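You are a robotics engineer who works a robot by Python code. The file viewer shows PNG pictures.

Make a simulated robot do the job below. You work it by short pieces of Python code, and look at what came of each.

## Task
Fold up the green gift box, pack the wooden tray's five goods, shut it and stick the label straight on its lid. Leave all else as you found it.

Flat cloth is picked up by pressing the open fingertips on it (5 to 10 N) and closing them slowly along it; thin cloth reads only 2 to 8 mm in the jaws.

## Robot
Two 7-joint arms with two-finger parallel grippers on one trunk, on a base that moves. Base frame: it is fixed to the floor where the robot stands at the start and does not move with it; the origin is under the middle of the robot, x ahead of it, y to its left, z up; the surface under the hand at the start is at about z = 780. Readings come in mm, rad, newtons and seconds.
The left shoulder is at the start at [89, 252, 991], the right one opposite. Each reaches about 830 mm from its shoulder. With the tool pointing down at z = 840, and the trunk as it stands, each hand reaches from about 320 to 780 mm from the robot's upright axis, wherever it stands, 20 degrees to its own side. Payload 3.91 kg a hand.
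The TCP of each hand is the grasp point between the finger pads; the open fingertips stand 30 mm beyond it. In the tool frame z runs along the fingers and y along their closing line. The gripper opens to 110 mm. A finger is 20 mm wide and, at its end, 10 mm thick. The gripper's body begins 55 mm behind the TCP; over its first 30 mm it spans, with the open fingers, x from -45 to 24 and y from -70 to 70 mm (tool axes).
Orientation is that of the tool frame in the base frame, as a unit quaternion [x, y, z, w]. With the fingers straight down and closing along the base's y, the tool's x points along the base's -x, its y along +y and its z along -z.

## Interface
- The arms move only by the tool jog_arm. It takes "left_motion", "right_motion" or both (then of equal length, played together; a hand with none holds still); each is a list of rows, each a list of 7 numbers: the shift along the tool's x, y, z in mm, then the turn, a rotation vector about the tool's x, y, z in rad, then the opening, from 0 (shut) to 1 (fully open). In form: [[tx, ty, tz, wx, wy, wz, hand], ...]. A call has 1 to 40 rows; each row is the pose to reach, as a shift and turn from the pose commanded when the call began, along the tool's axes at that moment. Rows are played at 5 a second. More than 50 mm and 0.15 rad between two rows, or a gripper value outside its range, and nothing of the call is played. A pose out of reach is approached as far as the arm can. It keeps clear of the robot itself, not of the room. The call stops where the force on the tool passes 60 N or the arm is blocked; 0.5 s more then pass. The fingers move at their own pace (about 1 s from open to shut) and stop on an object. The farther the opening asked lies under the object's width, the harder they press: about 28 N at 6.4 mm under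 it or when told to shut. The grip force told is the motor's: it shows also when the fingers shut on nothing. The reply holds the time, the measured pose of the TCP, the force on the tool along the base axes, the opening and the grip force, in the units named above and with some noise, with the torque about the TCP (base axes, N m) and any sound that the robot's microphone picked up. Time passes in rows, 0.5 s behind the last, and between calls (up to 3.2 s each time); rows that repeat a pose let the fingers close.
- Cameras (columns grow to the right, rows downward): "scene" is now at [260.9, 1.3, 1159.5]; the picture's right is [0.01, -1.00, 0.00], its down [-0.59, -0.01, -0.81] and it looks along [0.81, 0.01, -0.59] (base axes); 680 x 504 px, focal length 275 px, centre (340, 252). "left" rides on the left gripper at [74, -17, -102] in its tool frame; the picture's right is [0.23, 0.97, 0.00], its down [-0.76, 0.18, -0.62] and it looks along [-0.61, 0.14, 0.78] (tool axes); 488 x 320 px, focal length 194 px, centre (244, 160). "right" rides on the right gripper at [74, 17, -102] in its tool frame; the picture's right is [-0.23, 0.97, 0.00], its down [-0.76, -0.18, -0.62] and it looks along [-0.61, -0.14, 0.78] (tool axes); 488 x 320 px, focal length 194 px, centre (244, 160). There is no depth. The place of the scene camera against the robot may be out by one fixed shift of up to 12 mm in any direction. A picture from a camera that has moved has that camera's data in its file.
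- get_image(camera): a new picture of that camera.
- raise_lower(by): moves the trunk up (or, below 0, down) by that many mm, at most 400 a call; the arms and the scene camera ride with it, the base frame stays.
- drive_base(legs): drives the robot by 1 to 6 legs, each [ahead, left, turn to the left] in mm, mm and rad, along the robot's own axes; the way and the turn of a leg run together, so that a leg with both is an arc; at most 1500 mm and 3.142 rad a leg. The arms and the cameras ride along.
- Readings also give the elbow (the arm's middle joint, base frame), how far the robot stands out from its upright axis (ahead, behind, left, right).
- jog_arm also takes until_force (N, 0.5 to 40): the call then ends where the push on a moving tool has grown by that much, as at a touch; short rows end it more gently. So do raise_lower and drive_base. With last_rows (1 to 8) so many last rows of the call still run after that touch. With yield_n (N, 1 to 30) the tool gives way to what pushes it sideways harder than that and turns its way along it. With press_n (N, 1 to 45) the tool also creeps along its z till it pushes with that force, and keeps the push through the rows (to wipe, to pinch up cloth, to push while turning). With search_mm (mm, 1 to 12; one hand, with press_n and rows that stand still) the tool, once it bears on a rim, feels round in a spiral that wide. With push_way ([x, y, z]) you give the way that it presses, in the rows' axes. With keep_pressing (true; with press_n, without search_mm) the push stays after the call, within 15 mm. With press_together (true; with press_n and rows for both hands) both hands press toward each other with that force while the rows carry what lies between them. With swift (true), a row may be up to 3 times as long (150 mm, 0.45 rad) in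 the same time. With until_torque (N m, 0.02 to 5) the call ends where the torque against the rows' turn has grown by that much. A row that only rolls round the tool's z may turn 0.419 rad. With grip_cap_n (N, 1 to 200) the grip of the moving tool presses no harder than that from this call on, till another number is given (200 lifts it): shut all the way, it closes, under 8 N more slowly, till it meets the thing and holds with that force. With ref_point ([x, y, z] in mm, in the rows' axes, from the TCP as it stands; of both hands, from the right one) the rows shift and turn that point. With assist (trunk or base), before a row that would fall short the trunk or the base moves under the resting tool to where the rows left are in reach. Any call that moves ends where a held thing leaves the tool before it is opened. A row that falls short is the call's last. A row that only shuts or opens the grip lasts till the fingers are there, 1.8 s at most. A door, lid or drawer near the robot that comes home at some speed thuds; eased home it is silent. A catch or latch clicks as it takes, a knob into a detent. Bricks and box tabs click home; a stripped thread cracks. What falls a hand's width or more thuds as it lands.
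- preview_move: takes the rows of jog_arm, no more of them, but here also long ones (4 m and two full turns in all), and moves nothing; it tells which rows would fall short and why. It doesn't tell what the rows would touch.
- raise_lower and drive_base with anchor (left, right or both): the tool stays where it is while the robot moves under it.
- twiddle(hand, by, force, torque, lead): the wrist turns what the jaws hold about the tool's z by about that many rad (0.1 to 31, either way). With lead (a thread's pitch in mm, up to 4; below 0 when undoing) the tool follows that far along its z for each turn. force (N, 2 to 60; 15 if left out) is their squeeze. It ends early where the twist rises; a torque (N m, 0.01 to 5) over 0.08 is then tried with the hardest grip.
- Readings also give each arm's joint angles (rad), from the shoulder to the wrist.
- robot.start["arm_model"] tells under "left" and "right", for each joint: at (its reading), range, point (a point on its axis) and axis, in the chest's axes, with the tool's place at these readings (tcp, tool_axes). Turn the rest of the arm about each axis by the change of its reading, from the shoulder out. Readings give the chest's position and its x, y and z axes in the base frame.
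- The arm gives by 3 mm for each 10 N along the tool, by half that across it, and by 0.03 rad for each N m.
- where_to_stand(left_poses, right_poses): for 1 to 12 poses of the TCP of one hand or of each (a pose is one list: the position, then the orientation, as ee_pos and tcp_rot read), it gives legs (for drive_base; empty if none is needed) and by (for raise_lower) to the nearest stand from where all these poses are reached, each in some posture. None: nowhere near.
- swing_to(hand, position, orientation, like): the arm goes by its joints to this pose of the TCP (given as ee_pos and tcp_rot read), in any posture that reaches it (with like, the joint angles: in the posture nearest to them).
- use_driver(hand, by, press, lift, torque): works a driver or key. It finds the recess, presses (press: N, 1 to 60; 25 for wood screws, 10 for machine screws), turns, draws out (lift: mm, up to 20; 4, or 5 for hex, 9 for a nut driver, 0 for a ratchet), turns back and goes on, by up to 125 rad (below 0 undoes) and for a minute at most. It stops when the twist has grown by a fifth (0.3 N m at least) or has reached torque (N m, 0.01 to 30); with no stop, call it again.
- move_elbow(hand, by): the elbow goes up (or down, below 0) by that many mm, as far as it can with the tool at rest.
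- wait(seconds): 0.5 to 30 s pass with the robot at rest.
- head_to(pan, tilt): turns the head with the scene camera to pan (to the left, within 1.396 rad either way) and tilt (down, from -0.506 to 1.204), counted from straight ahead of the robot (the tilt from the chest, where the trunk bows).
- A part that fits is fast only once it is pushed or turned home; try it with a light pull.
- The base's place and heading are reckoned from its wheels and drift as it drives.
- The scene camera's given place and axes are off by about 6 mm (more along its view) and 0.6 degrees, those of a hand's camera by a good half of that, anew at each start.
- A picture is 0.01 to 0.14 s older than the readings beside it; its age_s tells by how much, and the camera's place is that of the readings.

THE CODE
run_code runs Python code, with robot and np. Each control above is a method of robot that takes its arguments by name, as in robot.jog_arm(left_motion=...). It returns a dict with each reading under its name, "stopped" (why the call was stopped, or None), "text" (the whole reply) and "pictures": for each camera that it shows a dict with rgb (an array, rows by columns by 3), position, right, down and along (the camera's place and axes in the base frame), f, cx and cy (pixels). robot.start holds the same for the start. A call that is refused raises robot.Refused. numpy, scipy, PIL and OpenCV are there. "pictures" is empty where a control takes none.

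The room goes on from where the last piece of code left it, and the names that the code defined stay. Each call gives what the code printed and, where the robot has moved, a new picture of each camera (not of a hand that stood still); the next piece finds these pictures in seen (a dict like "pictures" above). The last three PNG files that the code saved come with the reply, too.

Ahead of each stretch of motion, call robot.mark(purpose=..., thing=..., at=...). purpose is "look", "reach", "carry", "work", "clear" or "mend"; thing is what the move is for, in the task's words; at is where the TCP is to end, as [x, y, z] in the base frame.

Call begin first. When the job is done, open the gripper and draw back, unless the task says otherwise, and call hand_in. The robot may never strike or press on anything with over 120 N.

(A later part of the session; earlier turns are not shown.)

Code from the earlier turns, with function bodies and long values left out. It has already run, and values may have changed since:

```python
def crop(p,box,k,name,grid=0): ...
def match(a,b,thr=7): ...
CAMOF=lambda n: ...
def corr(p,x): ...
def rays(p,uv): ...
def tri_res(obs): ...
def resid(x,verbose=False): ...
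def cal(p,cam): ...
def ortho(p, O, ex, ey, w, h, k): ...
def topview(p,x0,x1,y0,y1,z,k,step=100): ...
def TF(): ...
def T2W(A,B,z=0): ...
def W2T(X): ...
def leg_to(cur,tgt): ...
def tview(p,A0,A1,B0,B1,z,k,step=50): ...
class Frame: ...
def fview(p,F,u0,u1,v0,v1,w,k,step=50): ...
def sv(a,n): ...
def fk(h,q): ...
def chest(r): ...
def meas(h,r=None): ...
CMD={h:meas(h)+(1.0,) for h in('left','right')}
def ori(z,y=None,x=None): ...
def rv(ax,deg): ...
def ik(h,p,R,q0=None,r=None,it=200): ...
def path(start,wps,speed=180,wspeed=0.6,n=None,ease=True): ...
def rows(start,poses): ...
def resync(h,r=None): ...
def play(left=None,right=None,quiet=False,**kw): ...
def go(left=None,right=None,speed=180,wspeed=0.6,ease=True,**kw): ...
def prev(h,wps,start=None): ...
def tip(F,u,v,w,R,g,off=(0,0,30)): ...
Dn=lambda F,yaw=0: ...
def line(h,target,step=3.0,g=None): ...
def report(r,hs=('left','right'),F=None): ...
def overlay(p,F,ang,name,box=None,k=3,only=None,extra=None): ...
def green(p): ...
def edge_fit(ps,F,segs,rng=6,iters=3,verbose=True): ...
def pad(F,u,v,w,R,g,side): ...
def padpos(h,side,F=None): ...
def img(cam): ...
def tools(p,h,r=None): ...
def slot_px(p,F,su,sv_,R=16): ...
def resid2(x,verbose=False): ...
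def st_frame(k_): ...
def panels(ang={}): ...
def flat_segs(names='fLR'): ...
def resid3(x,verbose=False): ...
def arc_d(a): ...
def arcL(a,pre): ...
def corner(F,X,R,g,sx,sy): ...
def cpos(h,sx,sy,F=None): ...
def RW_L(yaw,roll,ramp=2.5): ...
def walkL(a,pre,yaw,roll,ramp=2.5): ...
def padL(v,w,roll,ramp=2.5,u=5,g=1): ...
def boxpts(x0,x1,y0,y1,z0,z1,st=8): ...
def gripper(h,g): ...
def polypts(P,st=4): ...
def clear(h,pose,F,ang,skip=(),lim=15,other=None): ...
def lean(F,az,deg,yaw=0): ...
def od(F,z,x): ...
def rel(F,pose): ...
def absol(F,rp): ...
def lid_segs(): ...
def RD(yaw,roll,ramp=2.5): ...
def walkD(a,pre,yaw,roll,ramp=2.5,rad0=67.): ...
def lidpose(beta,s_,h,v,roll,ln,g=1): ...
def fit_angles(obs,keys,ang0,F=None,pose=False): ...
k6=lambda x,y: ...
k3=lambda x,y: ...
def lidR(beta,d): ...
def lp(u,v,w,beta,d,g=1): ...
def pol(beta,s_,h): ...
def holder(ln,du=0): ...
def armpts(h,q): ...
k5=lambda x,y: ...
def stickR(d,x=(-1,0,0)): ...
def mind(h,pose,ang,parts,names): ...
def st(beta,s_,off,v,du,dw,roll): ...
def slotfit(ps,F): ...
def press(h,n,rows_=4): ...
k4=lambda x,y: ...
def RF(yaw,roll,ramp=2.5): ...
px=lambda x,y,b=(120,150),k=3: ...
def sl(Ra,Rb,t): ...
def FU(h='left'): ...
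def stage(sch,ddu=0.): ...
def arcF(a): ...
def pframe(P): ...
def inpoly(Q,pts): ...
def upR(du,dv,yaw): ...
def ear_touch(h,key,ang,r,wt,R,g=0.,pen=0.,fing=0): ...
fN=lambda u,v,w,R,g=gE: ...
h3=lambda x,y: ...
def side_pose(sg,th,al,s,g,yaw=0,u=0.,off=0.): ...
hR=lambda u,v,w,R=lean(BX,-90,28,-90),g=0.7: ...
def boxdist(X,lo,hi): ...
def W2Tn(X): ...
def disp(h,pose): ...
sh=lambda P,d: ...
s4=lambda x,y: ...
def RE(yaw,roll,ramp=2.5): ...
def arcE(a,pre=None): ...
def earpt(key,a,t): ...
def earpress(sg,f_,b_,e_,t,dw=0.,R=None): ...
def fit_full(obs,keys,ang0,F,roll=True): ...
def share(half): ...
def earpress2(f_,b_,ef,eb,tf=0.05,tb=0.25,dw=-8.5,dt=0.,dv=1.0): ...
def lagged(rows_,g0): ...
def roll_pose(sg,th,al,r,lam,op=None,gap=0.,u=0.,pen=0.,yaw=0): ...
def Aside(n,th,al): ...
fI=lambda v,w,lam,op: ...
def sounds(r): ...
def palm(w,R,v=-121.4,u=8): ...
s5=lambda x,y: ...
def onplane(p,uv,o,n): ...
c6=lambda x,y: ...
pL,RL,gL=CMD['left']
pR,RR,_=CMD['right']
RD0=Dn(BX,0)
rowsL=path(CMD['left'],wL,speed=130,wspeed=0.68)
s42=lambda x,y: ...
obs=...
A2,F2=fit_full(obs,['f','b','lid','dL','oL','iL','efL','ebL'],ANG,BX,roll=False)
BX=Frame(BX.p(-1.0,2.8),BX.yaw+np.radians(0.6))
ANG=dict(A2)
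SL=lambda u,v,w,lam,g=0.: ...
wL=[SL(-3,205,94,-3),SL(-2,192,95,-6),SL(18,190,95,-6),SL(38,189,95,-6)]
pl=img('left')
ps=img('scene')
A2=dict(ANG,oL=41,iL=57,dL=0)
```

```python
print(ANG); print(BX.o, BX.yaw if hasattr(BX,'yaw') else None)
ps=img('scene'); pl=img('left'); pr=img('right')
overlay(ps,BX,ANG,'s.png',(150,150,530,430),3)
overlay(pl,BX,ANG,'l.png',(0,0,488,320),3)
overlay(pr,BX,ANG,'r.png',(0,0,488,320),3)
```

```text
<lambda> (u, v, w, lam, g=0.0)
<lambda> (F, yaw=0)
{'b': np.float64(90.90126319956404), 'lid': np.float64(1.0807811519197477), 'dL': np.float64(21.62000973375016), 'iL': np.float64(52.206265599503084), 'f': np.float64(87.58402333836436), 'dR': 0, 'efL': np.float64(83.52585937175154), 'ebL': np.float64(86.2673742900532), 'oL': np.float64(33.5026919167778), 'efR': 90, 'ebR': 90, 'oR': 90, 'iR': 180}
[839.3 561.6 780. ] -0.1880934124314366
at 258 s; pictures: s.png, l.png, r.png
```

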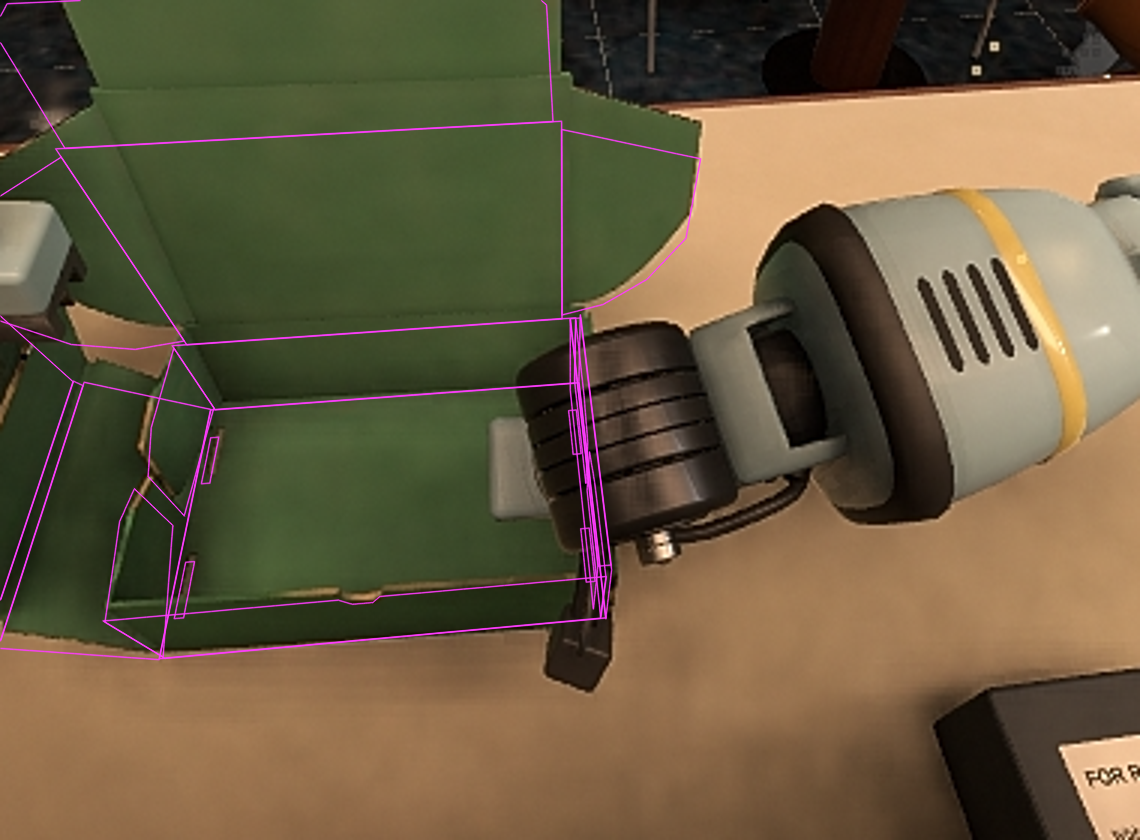

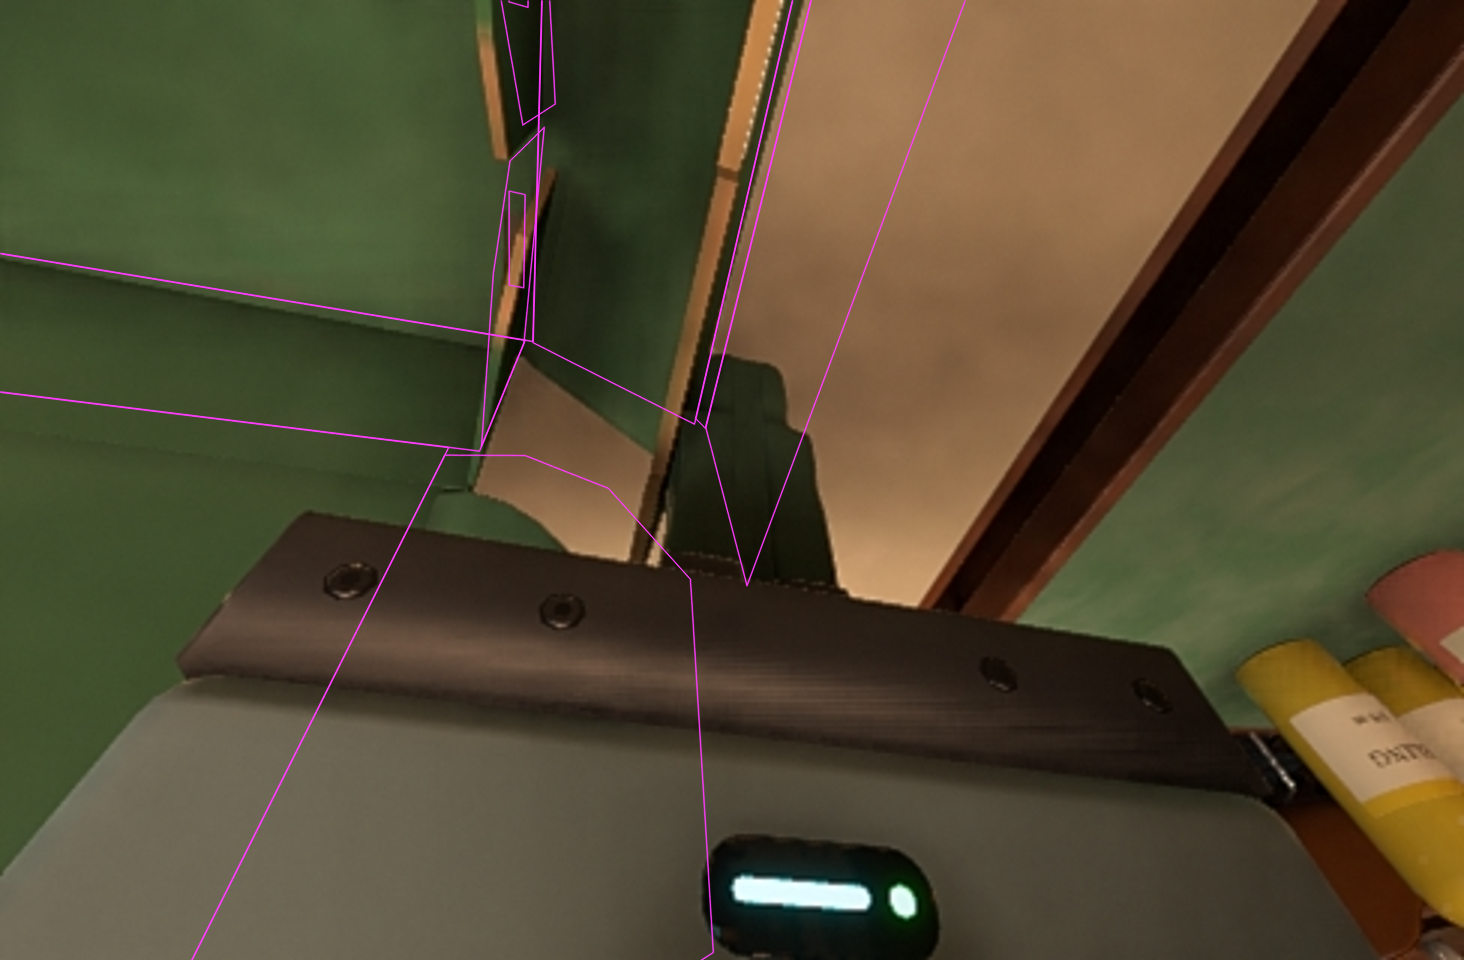

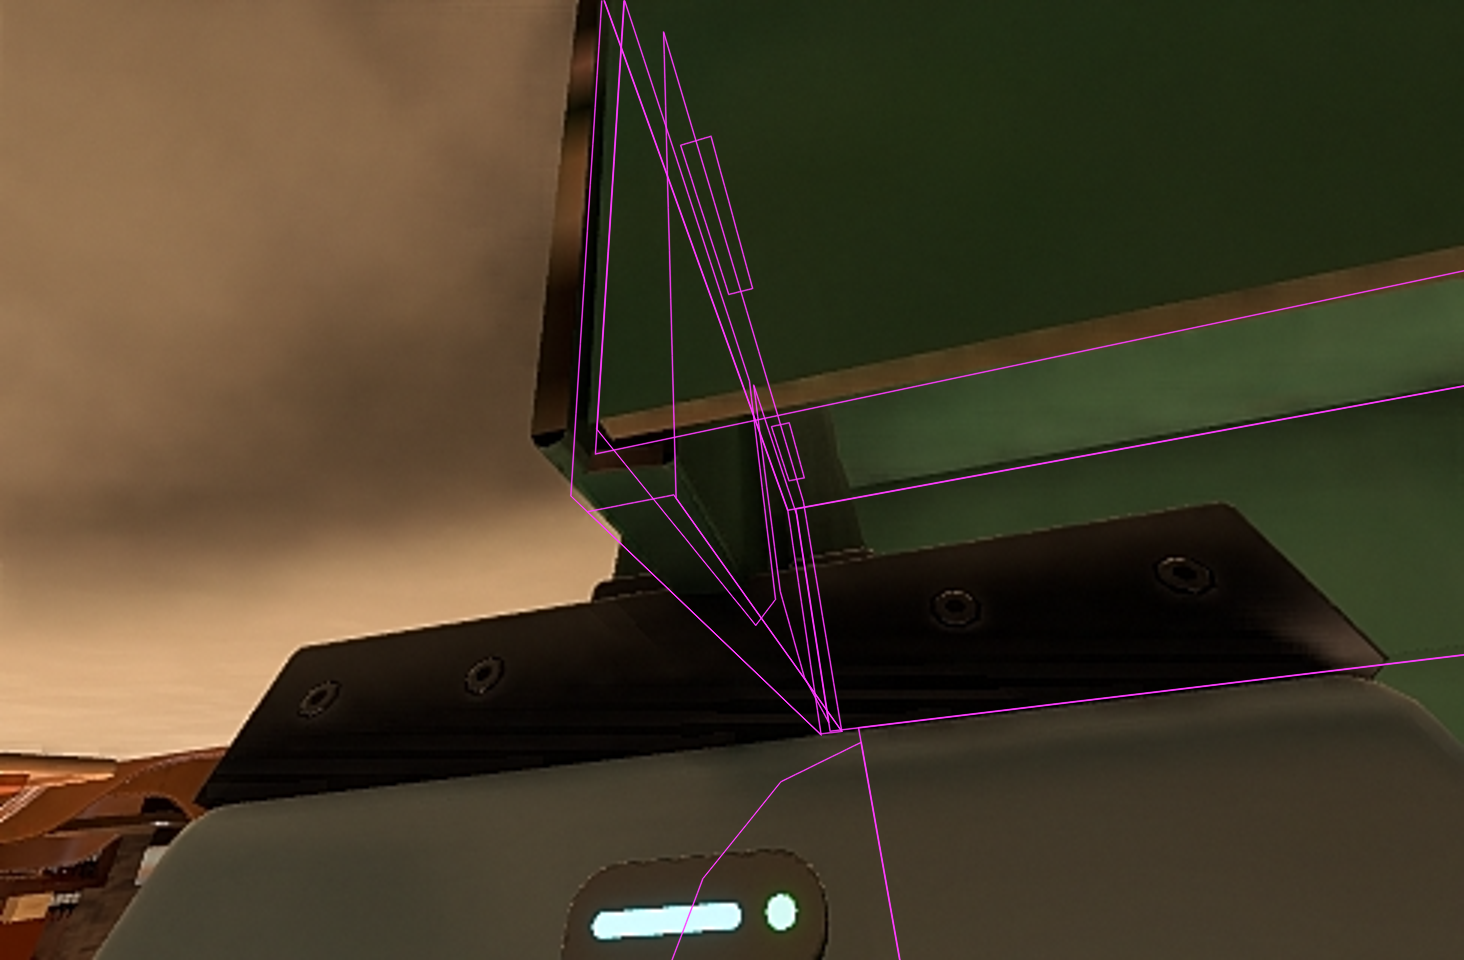

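```python
P=panels(ANG)
for k,v in P.items(): print(k, np.round(np.array(v)).astype(int).tolist())
crop(ps,(110,130,300,390),5,'s.png',20)
crop(ps,(260,130,420,390),5,'s2.png',20)
print(meas('left'),meas('right'))
print(CMD)
```

```text
base [[-80, -124, 2], [80, -124, 2], [80, 124, 2], [-80, 124, 2]]
f [[-80, -122, 2], [-83, -122, 77], [-83, -10, 77], [-83, -5, 69], [-83, 5, 69], [-83, 10, 77], [-83, 122, 77], [-80, 122, 2]]
b [[80, -122, 2], [79, -122, 78], [79, 122, 78], [80, 122, 2]]
lid [[79, -113, 78], [73, -113, 236], [73, 113, 236], [79, 113, 78]]
tuck [[73, -109, 236], [71, -107, 297], [71, -96, 308], [71, 96, 308], [71, 107, 297], [73, 109, 236]]
efL [[-80, 122, 4], [-4, 130, 8], [-7, 130, 63], [-31, 127, 75], [-83, 122, 75]]
ebL [[80, 122, 4], [4, 126, 4], [3, 126, 59], [27, 125, 72], [79, 122, 75]]
oL [[-80, 124, 2], [-80, 188, 44], [80, 188, 44], [80, 124, 2]]
sL [[-78, 188, 44], [-78, 192, 50], [78, 192, 50], [78, 188, 44]]
iL [[-78, 192, 50], [-75, 197, 126], [75, 197, 126], [78, 192, 50]]
dL [[79, 113, 82], [69, 136, 90], [59, 159, 111], [51, 177, 146], [49, 177, 206], [74, 113, 231]]
slotL-1 [[-26, 116, 2], [-58, 116, 2], [-58, 121, 2], [-26, 121, 2]]
slotL1 [[26, 116, 2], [58, 116, 2], [58, 121, 2], [26, 121, 2]]
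efR [[-80, -122, 4], [-4, -122, 8], [-6, -122, 63], [-31, -122, 75], [-83, -122, 75]]
ebR [[80, -122, 4], [3, -122, 4], [3, -122, 59], [26, -122, 72], [79, -122, 75]]
oR [[-80, -124, 2], [-80, -125, 78], [80, -125, 78], [80, -124, 2]]
sR [[-78, -124, 78], [-78, -118, 78], [78, -118, 78], [78, -124, 78]]
iR [[-78, -118, 78], [-74, -118, 2], [74, -118, 2], [78, -118, 78]]
dR [[79, -113, 82], [78, -138, 90], [78, -163, 112], [76, -182, 147], [74, -182, 207], [74, -113, 231]]
slotR-1 [[-26, -116, 2], [-58, -116, 2], [-58, -121, 2], [-26, -121, 2]]
slotR1 [[26, -116, 2], [58, -116, 2], [58, -121, 2], [26, -121, 2]]
(array([908.8, 736.7, 903.5]), array([[-1. ,  0.2,  0. ],
       [ 0.2,  1. ,  0.1],
       [ 0. ,  0.1, -1. ]])) (array([805.8, 441.1, 816.8]), array([[-0.9,  0.2,  0.4],
       [ 0.2,  1. , -0.1],
       [-0.4,  0. , -0.9]]))
{'left': (array([908.8, 736.7, 903.5]), array([[-1. ,  0.2,  0. ],
       [ 0.2,  1. ,  0.1],
       [ 0. ,  0.1, -1. ]]), 0.0), 'right': (array([809.2, 443.2, 812.1]), array([[-0.9,  0.2,  0.4],
       [ 0.2,  1. , -0.1],
       [-0.4,  0. , -0.9]]), 0.0)}
at 258 s; pictures: s.png, s2.png
```

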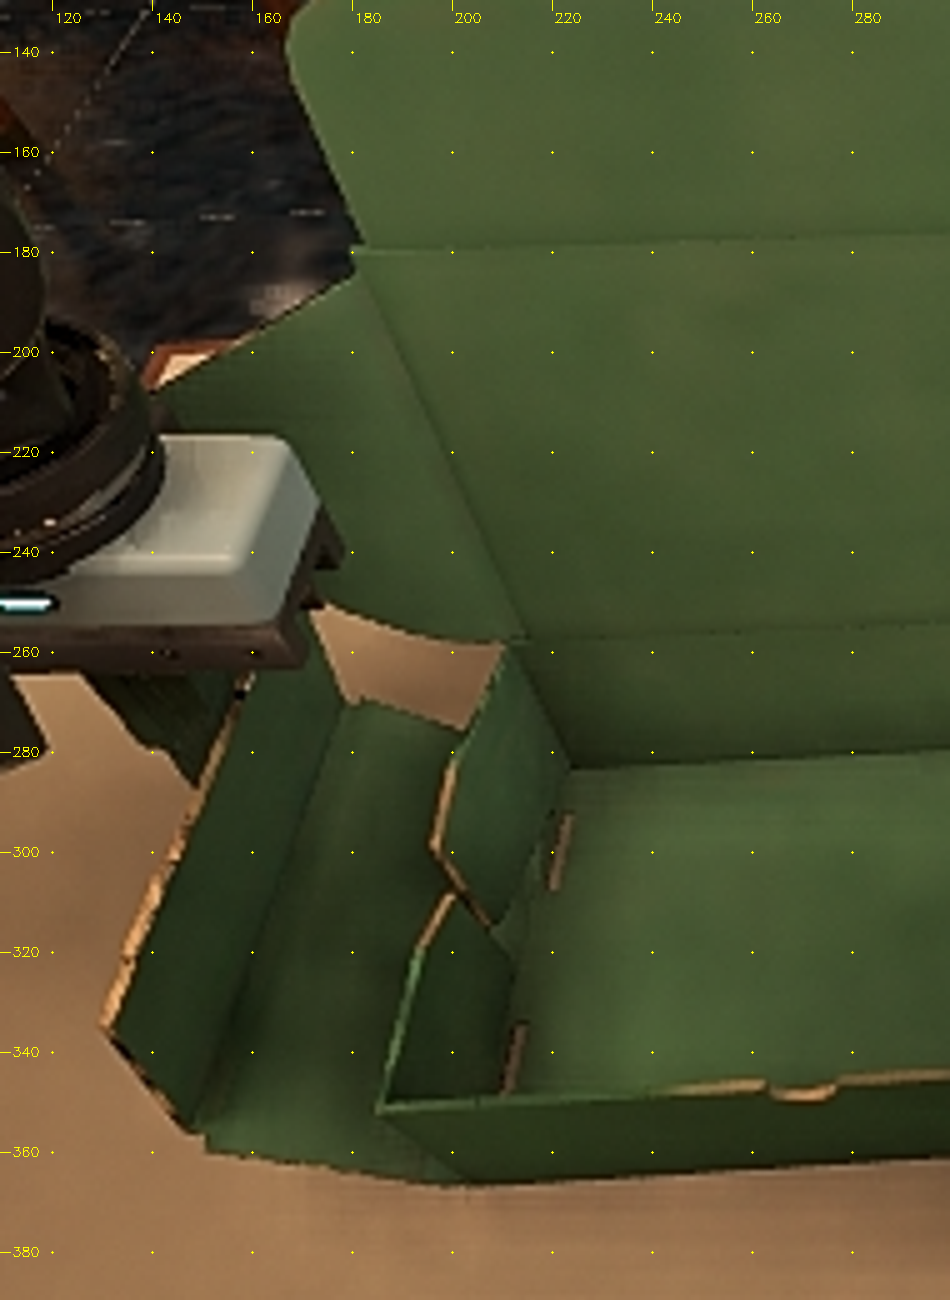

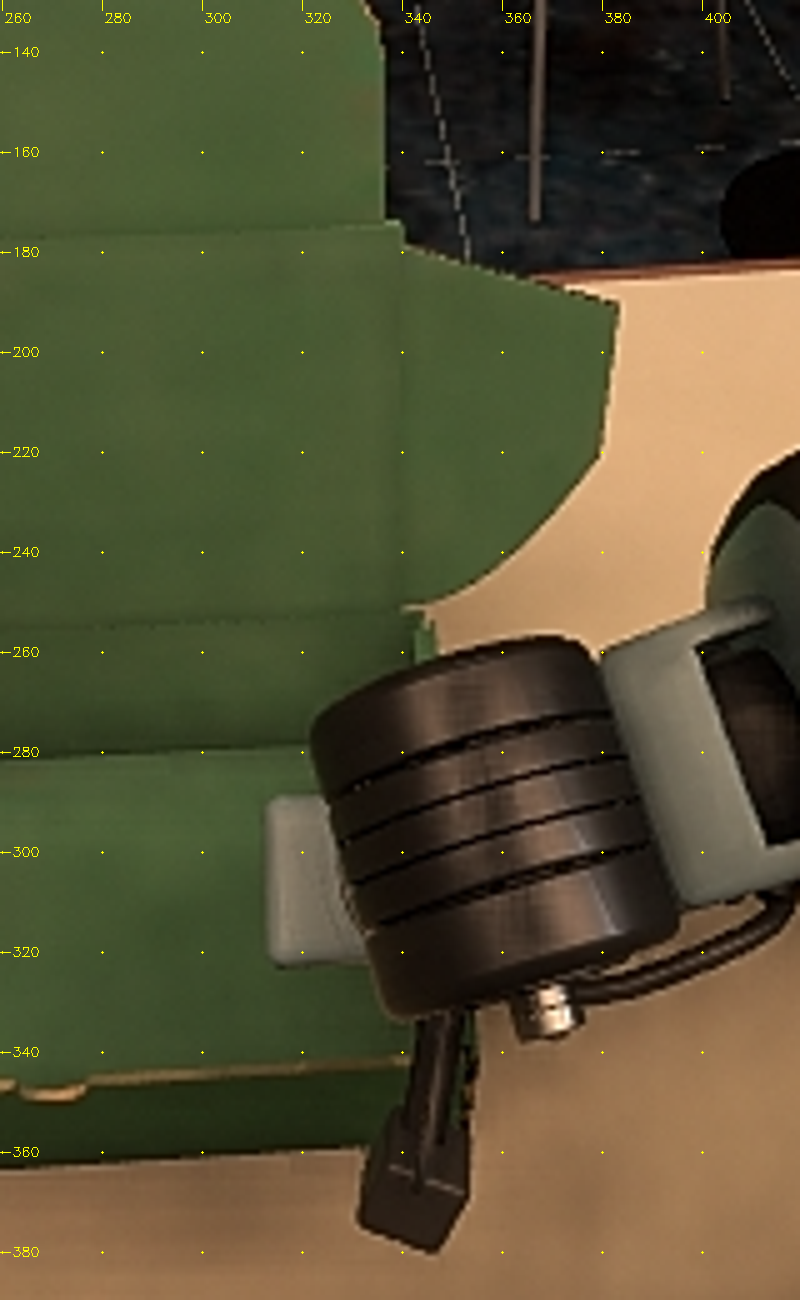

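```python
obs=[(ps,'lid',2,(180,179.5)),(ps,'lid',1,(340,174.3)),(ps,'lid',3,(214.5,257.5)),(ps,'base',2,(223.5,283)),(ps,'base',3,(203,367)),(ps,'f',6,(185,351.5)),(ps,'f',3,(274,349)),(ps,'f',4,(263,349)),
(ps,'oL',1,(150.5,359.5)),(ps,'oL',2,(182,269.5)),(ps,'iL',1,(130,335.5)),(ps,'efL',2,(200,308)),(ps,'efL',3,(193,320)),(ps,'ebL',2,(196.5,299)),(ps,'ebL',3,(200,283)),(ps,'ebL',1,(208,314.5)),(ps,'dL',4,(140,207)),(ps,'dR',4,(383,190)),(ps,'dR',3,(380,221))]
a2,F2=fit_full(obs,['b','lid','dL','iL','f','efL','ebL','oL'],ANG,BX,roll=False)
print(a2,BX.inv(F2.o),np.degrees(F2.yaw-BX.yaw))
overlay(ps,F2,a2,'s.png',(110,130,450,400),3)
overlay(pl,F2,a2,'l.png',(0,0,488,320),3)
```

```text
{'b': 83.9, 'lid': -3.1, 'dL': 19.6, 'iL': 63.3, 'f': 88.6, 'efL': 86.9, 'ebL': 81.8, 'oL': 38.4} res [ 2.3 -0.2 -1.3  0.2  1.8  0.5 -0.9  0.6  0.  -1.4 -0.3  0.3 -0.5 -0.2  3.8  0.2  0.5 -0.3  0.1  2.2  0.  -0.4 -0.4  0.5  0.5 -0.9  0.1 -0.4  0.1 -0.3 -0.2
  1.3 -1.5 -0.2  0.   0.4 -0.6  0.5] shift [ 1.  -2.5] yaw -1.93 roll 0.0
{'b': np.float64(83.92710574515519), 'lid': np.float64(-3.1320597136759387), 'dL': np.float64(19.649496926503616), 'iL': np.float64(63.3142119973277), 'f': np.float64(88.56031912617095), 'dR': 0, 'efL': np.float64(86.93240431258427), 'ebL': np.float64(81.78364978121346), 'oL': np.float64(38.39134655396256), 'efR': 90, 'ebR': 90, 'oR': 90, 'iR': 180} [ 1.  -2.5  0. ] -1.9309736071018997
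at 258 s; pictures: s.png, l.png
```

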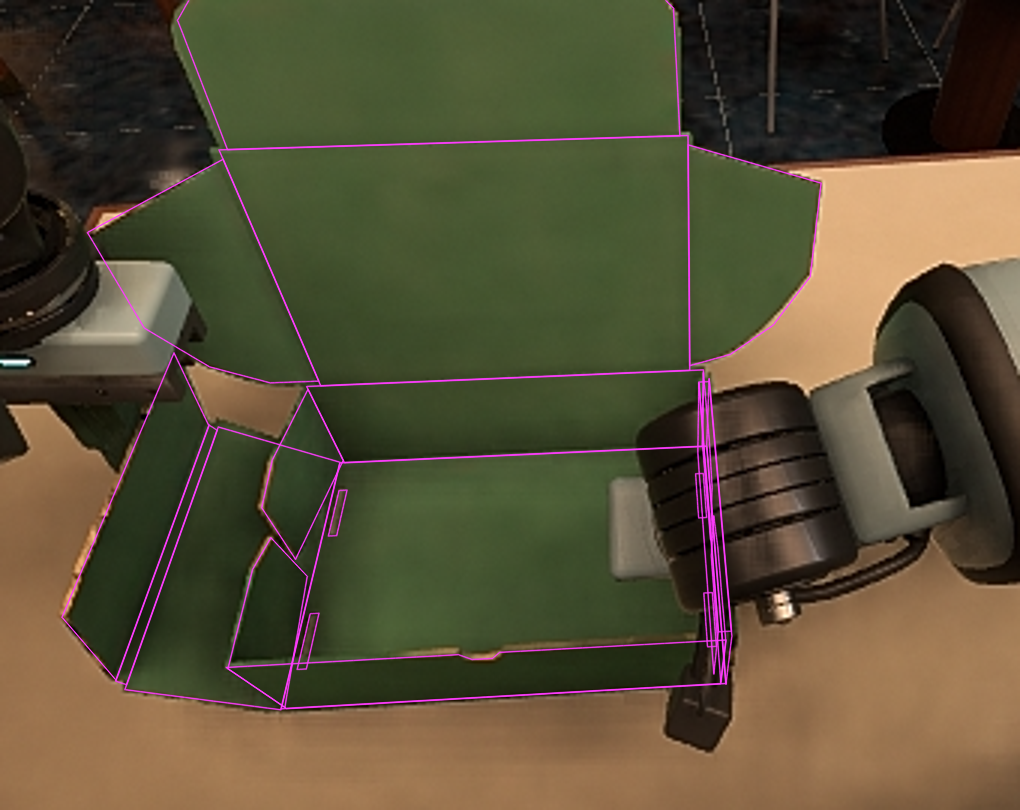

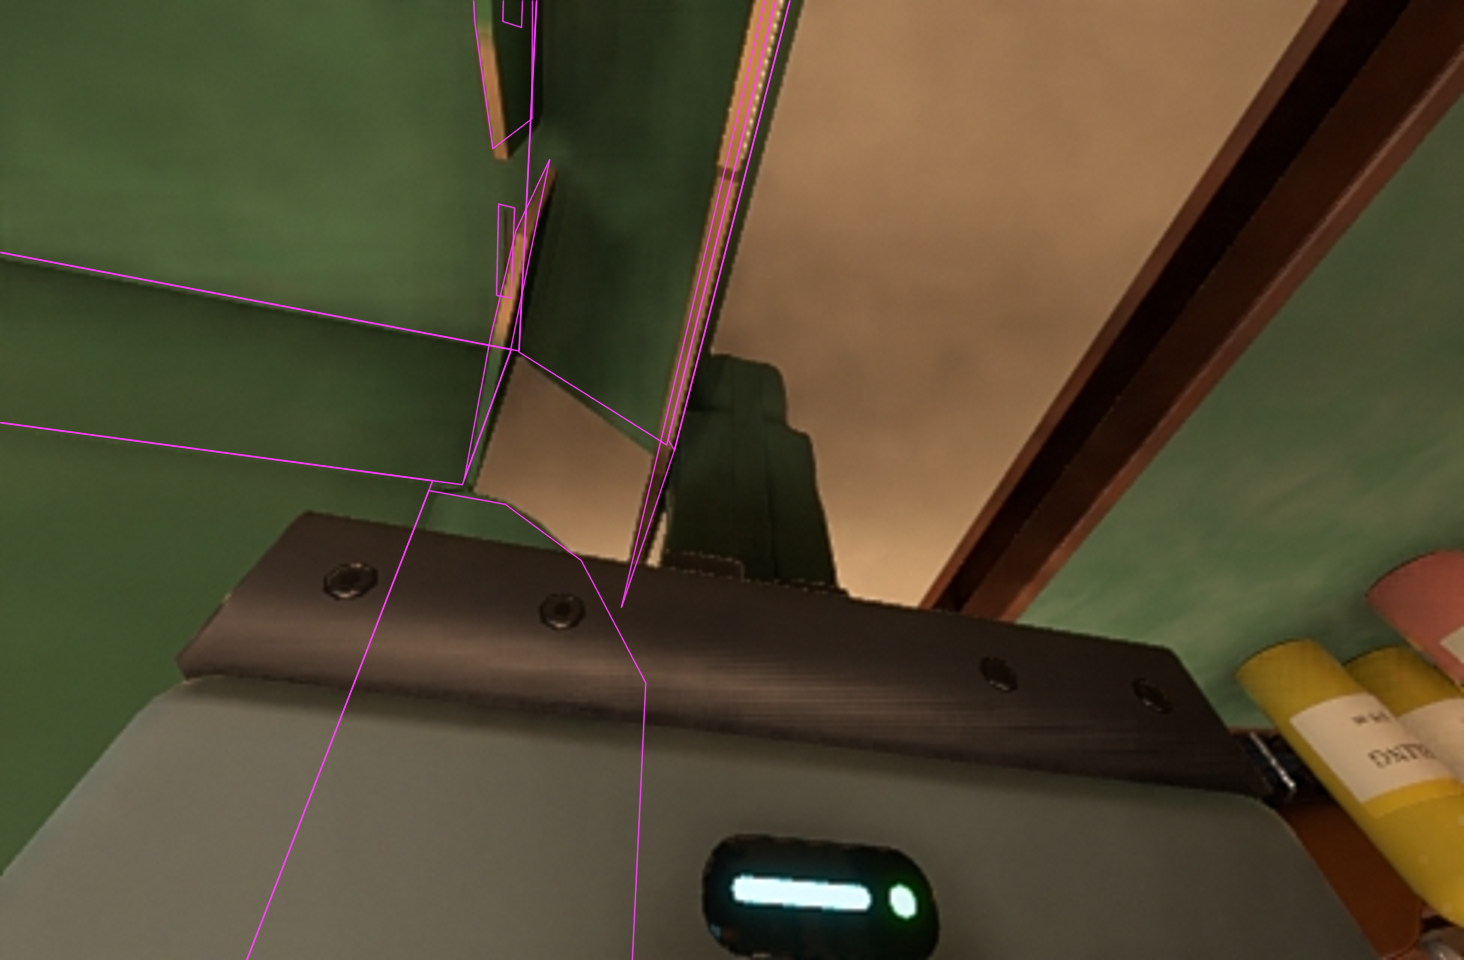

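```python
BX=F2; ANG=a2
print(BX.inv(CMD['left'][0]+CMD['left'][1]@np.array([0,0,30])), BX.inv(CMD['right'][0]+CMD['right'][1]@np.array([0,0,30])))
def flapgap(ang):
    P=panels(ang); d=np.array(P['dL']); n=np.cross(d[3]-d[0],d[5]-d[0]); n/=np.linalg.norm(n)
    if n[0]>0:n=-n
    i=np.array(P['iL']); 
    return [(np.round(q).astype(int).tolist(), round(float((q-d[0])@n),1)) for q in (i[3]*(1-t)+i[2]*t for t in (0.3,0.6,1.0))]
for th,al in [(38,102),(45,108),(52,113),(60,120),(70,128),(78,136)]:
    a=dict(ANG); a['oL']=th; a['iL']=al-th
    print(th,al,flapgap(a))
print(np.round(panels(ANG)['dL']))
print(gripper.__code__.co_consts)
```

```text
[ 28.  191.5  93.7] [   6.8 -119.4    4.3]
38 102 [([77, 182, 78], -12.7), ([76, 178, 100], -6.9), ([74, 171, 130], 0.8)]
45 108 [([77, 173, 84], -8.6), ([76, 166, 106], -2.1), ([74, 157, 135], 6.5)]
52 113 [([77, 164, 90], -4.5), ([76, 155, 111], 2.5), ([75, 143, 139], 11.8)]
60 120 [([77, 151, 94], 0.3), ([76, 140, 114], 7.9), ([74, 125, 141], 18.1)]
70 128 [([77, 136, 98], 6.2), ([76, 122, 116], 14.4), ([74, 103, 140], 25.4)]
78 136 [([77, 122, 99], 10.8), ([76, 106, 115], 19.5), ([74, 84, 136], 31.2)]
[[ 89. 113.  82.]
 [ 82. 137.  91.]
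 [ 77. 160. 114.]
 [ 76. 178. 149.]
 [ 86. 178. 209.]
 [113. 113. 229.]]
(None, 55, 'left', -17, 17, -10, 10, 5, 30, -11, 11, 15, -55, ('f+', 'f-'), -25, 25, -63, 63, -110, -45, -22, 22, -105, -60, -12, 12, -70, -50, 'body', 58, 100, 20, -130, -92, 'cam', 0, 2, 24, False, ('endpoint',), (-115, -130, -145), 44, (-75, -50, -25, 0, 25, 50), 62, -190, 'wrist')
at 258 s; pictures: none, as the robot has not moved
```

```python
wps=[SL(33,183,97,-4),SL(35,164,104,0)]
robot.mark(purpose='work',thing='left side wall of the green gift box',at=[float(x) for x in wps[-1][0]])
r=go(left=wps,speed=45)
print(FU('left'),FU('right'))
ps=img('scene'); pl=img('left')
a=dict(ANG); a['oL']=48; a['iL']=62
overlay(ps,BX,a,'s.png',(110,150,300,390),5)
overlay(pl,BX,a,'l.png',(0,0,488,320),3)
```

```text
left: tcp[ 35.8 169.1 136.4] tip[ 35.6 169.6 106.4] F[-3.1 10.   6.1] T[0.22, 0.08, -0.06] w0.2 g22.3 q[2.02, 0.88, -1.6, 1.91, 1.53, -1.54, 0.99] elbT[ 153.8 1566.7 1119.9]
[-3.1 10.   6.1] [ 0.6 -8.7 25.6]
at 259 s; pictures: scene, left, s.png, l.png
```

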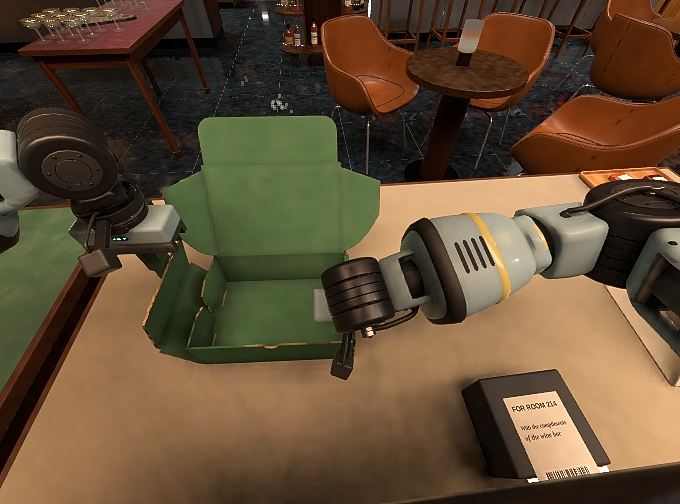

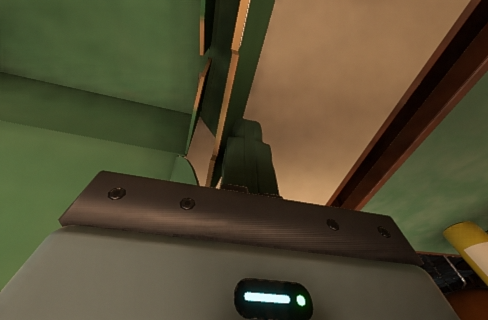

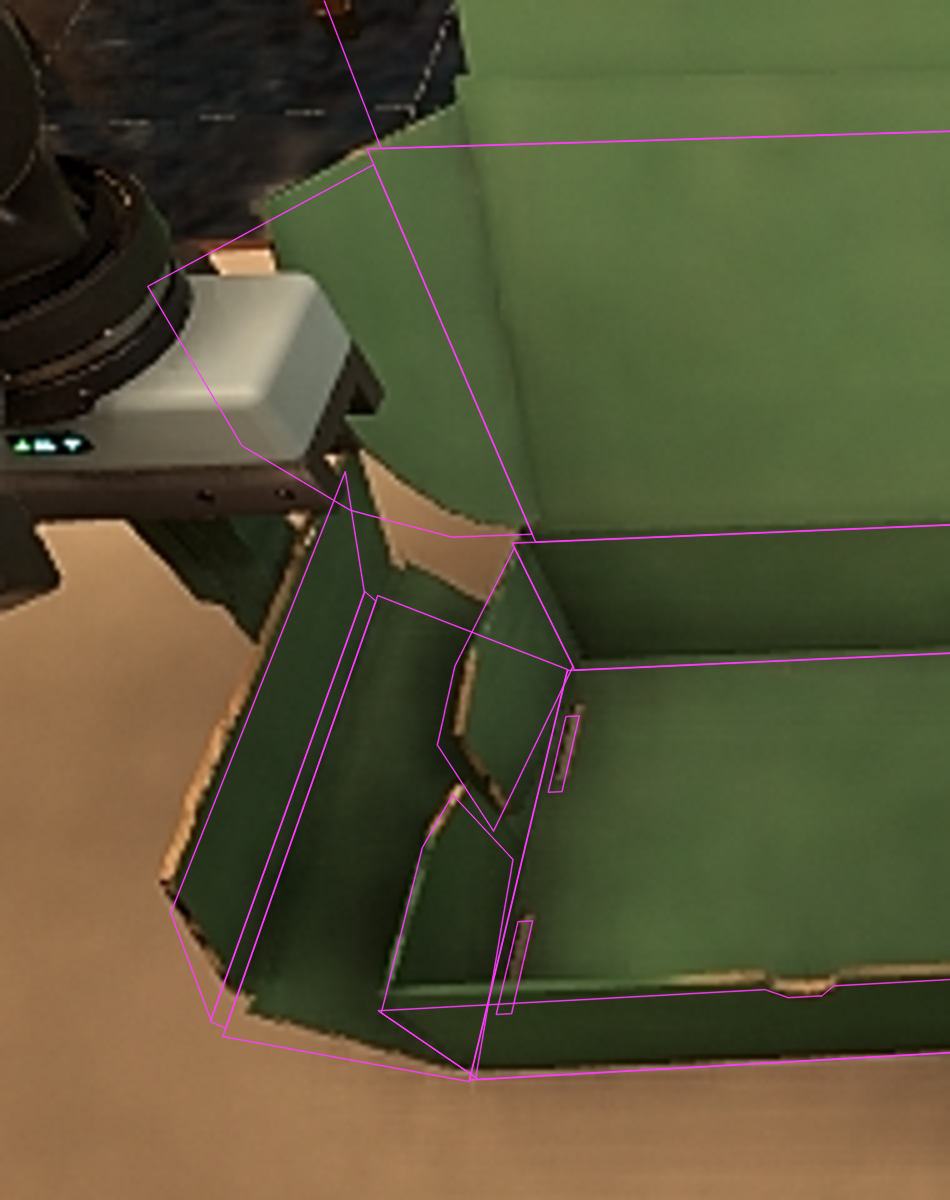

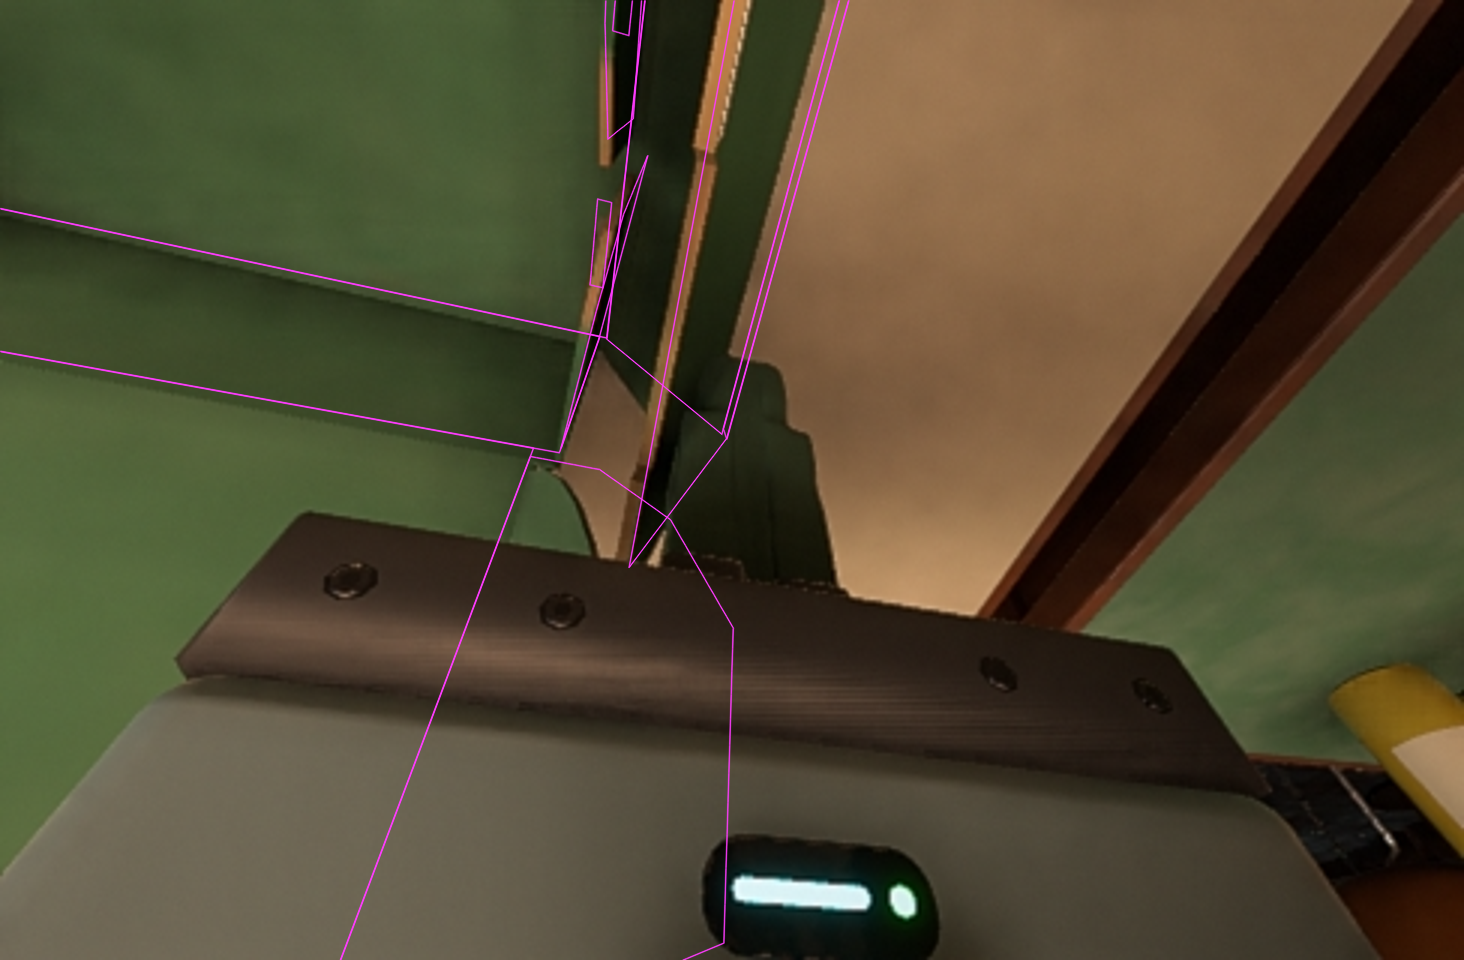

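```python
crop(ps,(130,105,290,375),5,'s.png',20)
crop(ps,(260,105,420,375),5,'s2.png',20)
```

```text
at 259 s; pictures: s.png, s2.png
```

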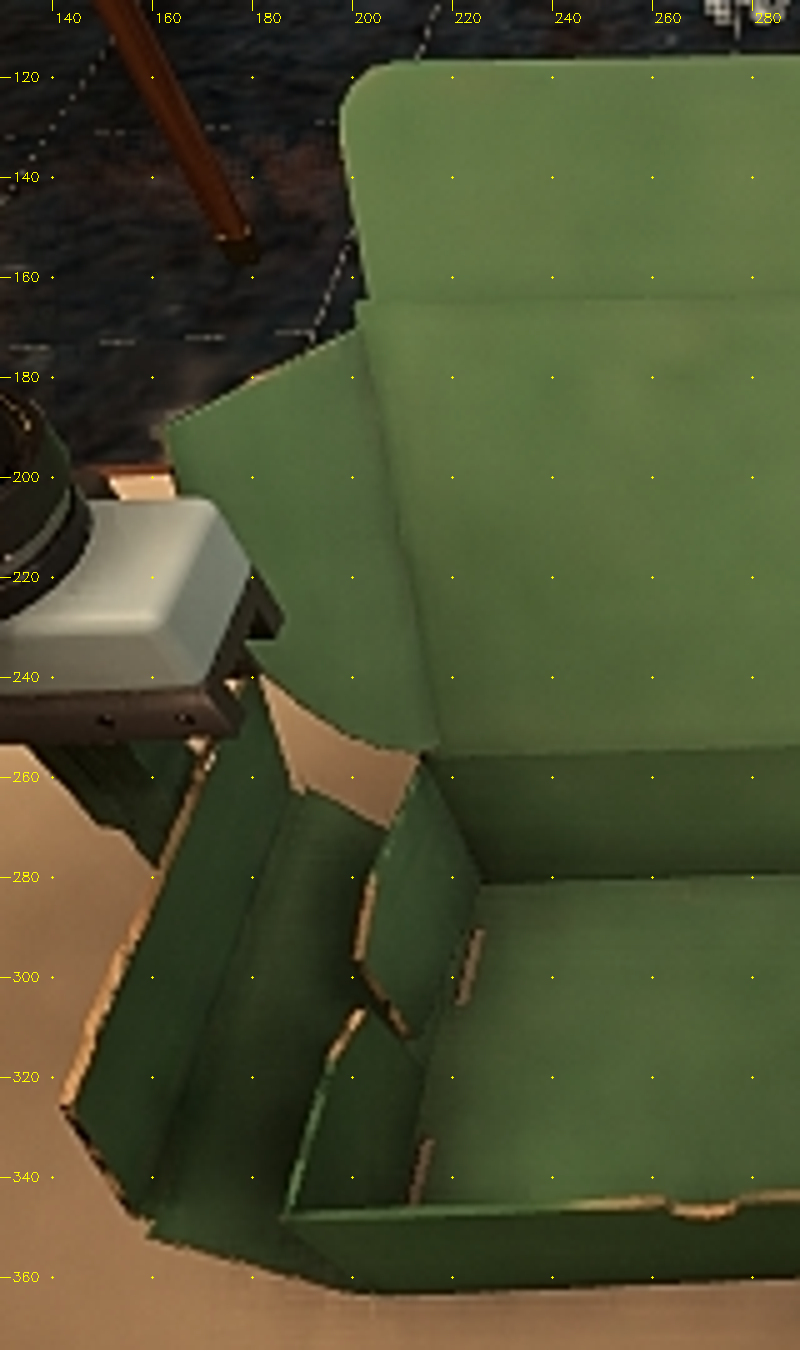

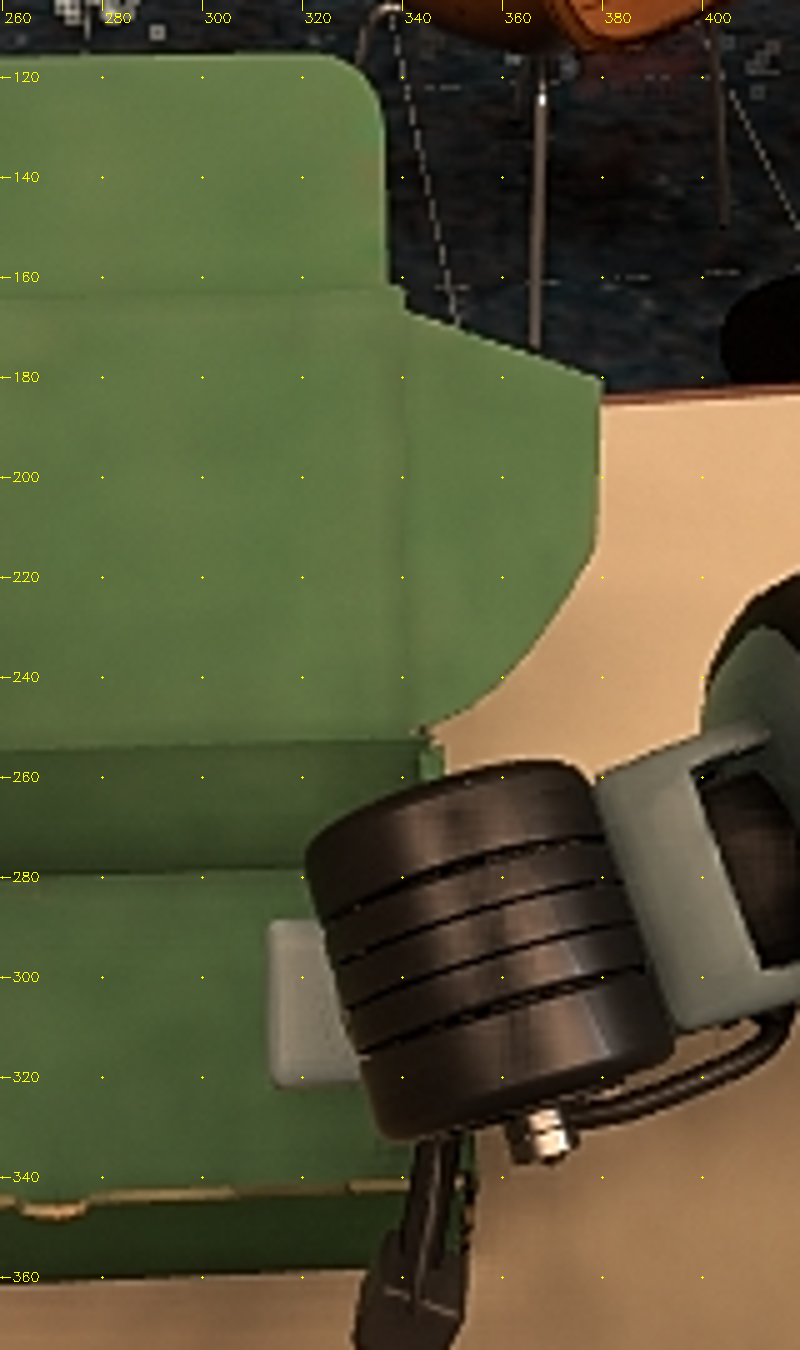

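```python
obs=[(ps,'lid',2,(202,164.5)),(ps,'lid',1,(340,162)),(ps,'lid',3,(217,255.5)),(ps,'lid',0,(341,252.5)),(ps,'base',2,(225.8,281)),(ps,'base',3,(203,363.5)),(ps,'f',6,(186,348)),(ps,'f',3,(275.5,347.5)),(ps,'f',4,(265,347.5)),
(ps,'oL',1,(159,352)),(ps,'oL',2,(191,262)),(ps,'iL',1,(142,326)),(ps,'efL',2,(201.5,306.5)),(ps,'efL',3,(195.5,317)),(ps,'ebL',2,(201.5,296.5)),(ps,'ebL',3,(204,280)),(ps,'ebL',1,(211,311.5)),(ps,'dL',4,(162,190)),(ps,'dR',4,(380,180.5)),(ps,'dR',3,(379,214))]
a2,F2=fit_full(obs,['b','lid','dL','iL','f','efL','ebL','oL'],ANG,BX,roll=False)
overlay(ps,F2,a2,'s.png',(110,100,450,400),3)
overlay(pl,F2,a2,'l.png',(0,0,488,320),3)
print(flapgap(a2)); print(np.round(panels(a2)['dL'])); print(np.round(panels(a2)['iL']))
print(clear('left',(*meas('left'),0),F2,a2))
```

```text
{'b': 83.0, 'lid': -24.4, 'dL': 5.5, 'iL': 46.1, 'f': 88.8, 'efL': 87.1, 'ebL': 85.3, 'oL': 57.4} res [ 0.2  1.8 -0.5  1.6  1.7  0.2 -0.1 -0.3 -1.2  0.8  0.9 -0.5 -0.1  0.7 -1.6 -0.3  2.2 -0.1  0.3 -0.3 -0.2  1.9  0.  -0.3  0.1 -0.3 -0.2 -0.5 -0.5 -1.  -0.1
 -0.2  0.6  1.9 -0.3 -4.4 -0.   0.1 -0.2  1. ] shift [ 1.8 -1.4] yaw -0.93 roll 0.0
[([77, 161, 95], 15.3), ([76, 156, 117], 28.1), ([74, 149, 147], 45.1)]
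[[ 91. 113.  81.]
 [ 94. 138.  89.]
 [103. 163. 109.]
 [120. 182. 140.]
 [151. 182. 191.]
 [169. 113. 208.]]
[[-78. 167.  73.]
 [-74. 149. 147.]
 [ 74. 149. 147.]
 [ 78. 167.  73.]]
['f+/iL:12', 'f-/iL:3']
at 259 s; pictures: s.png, l.png
```

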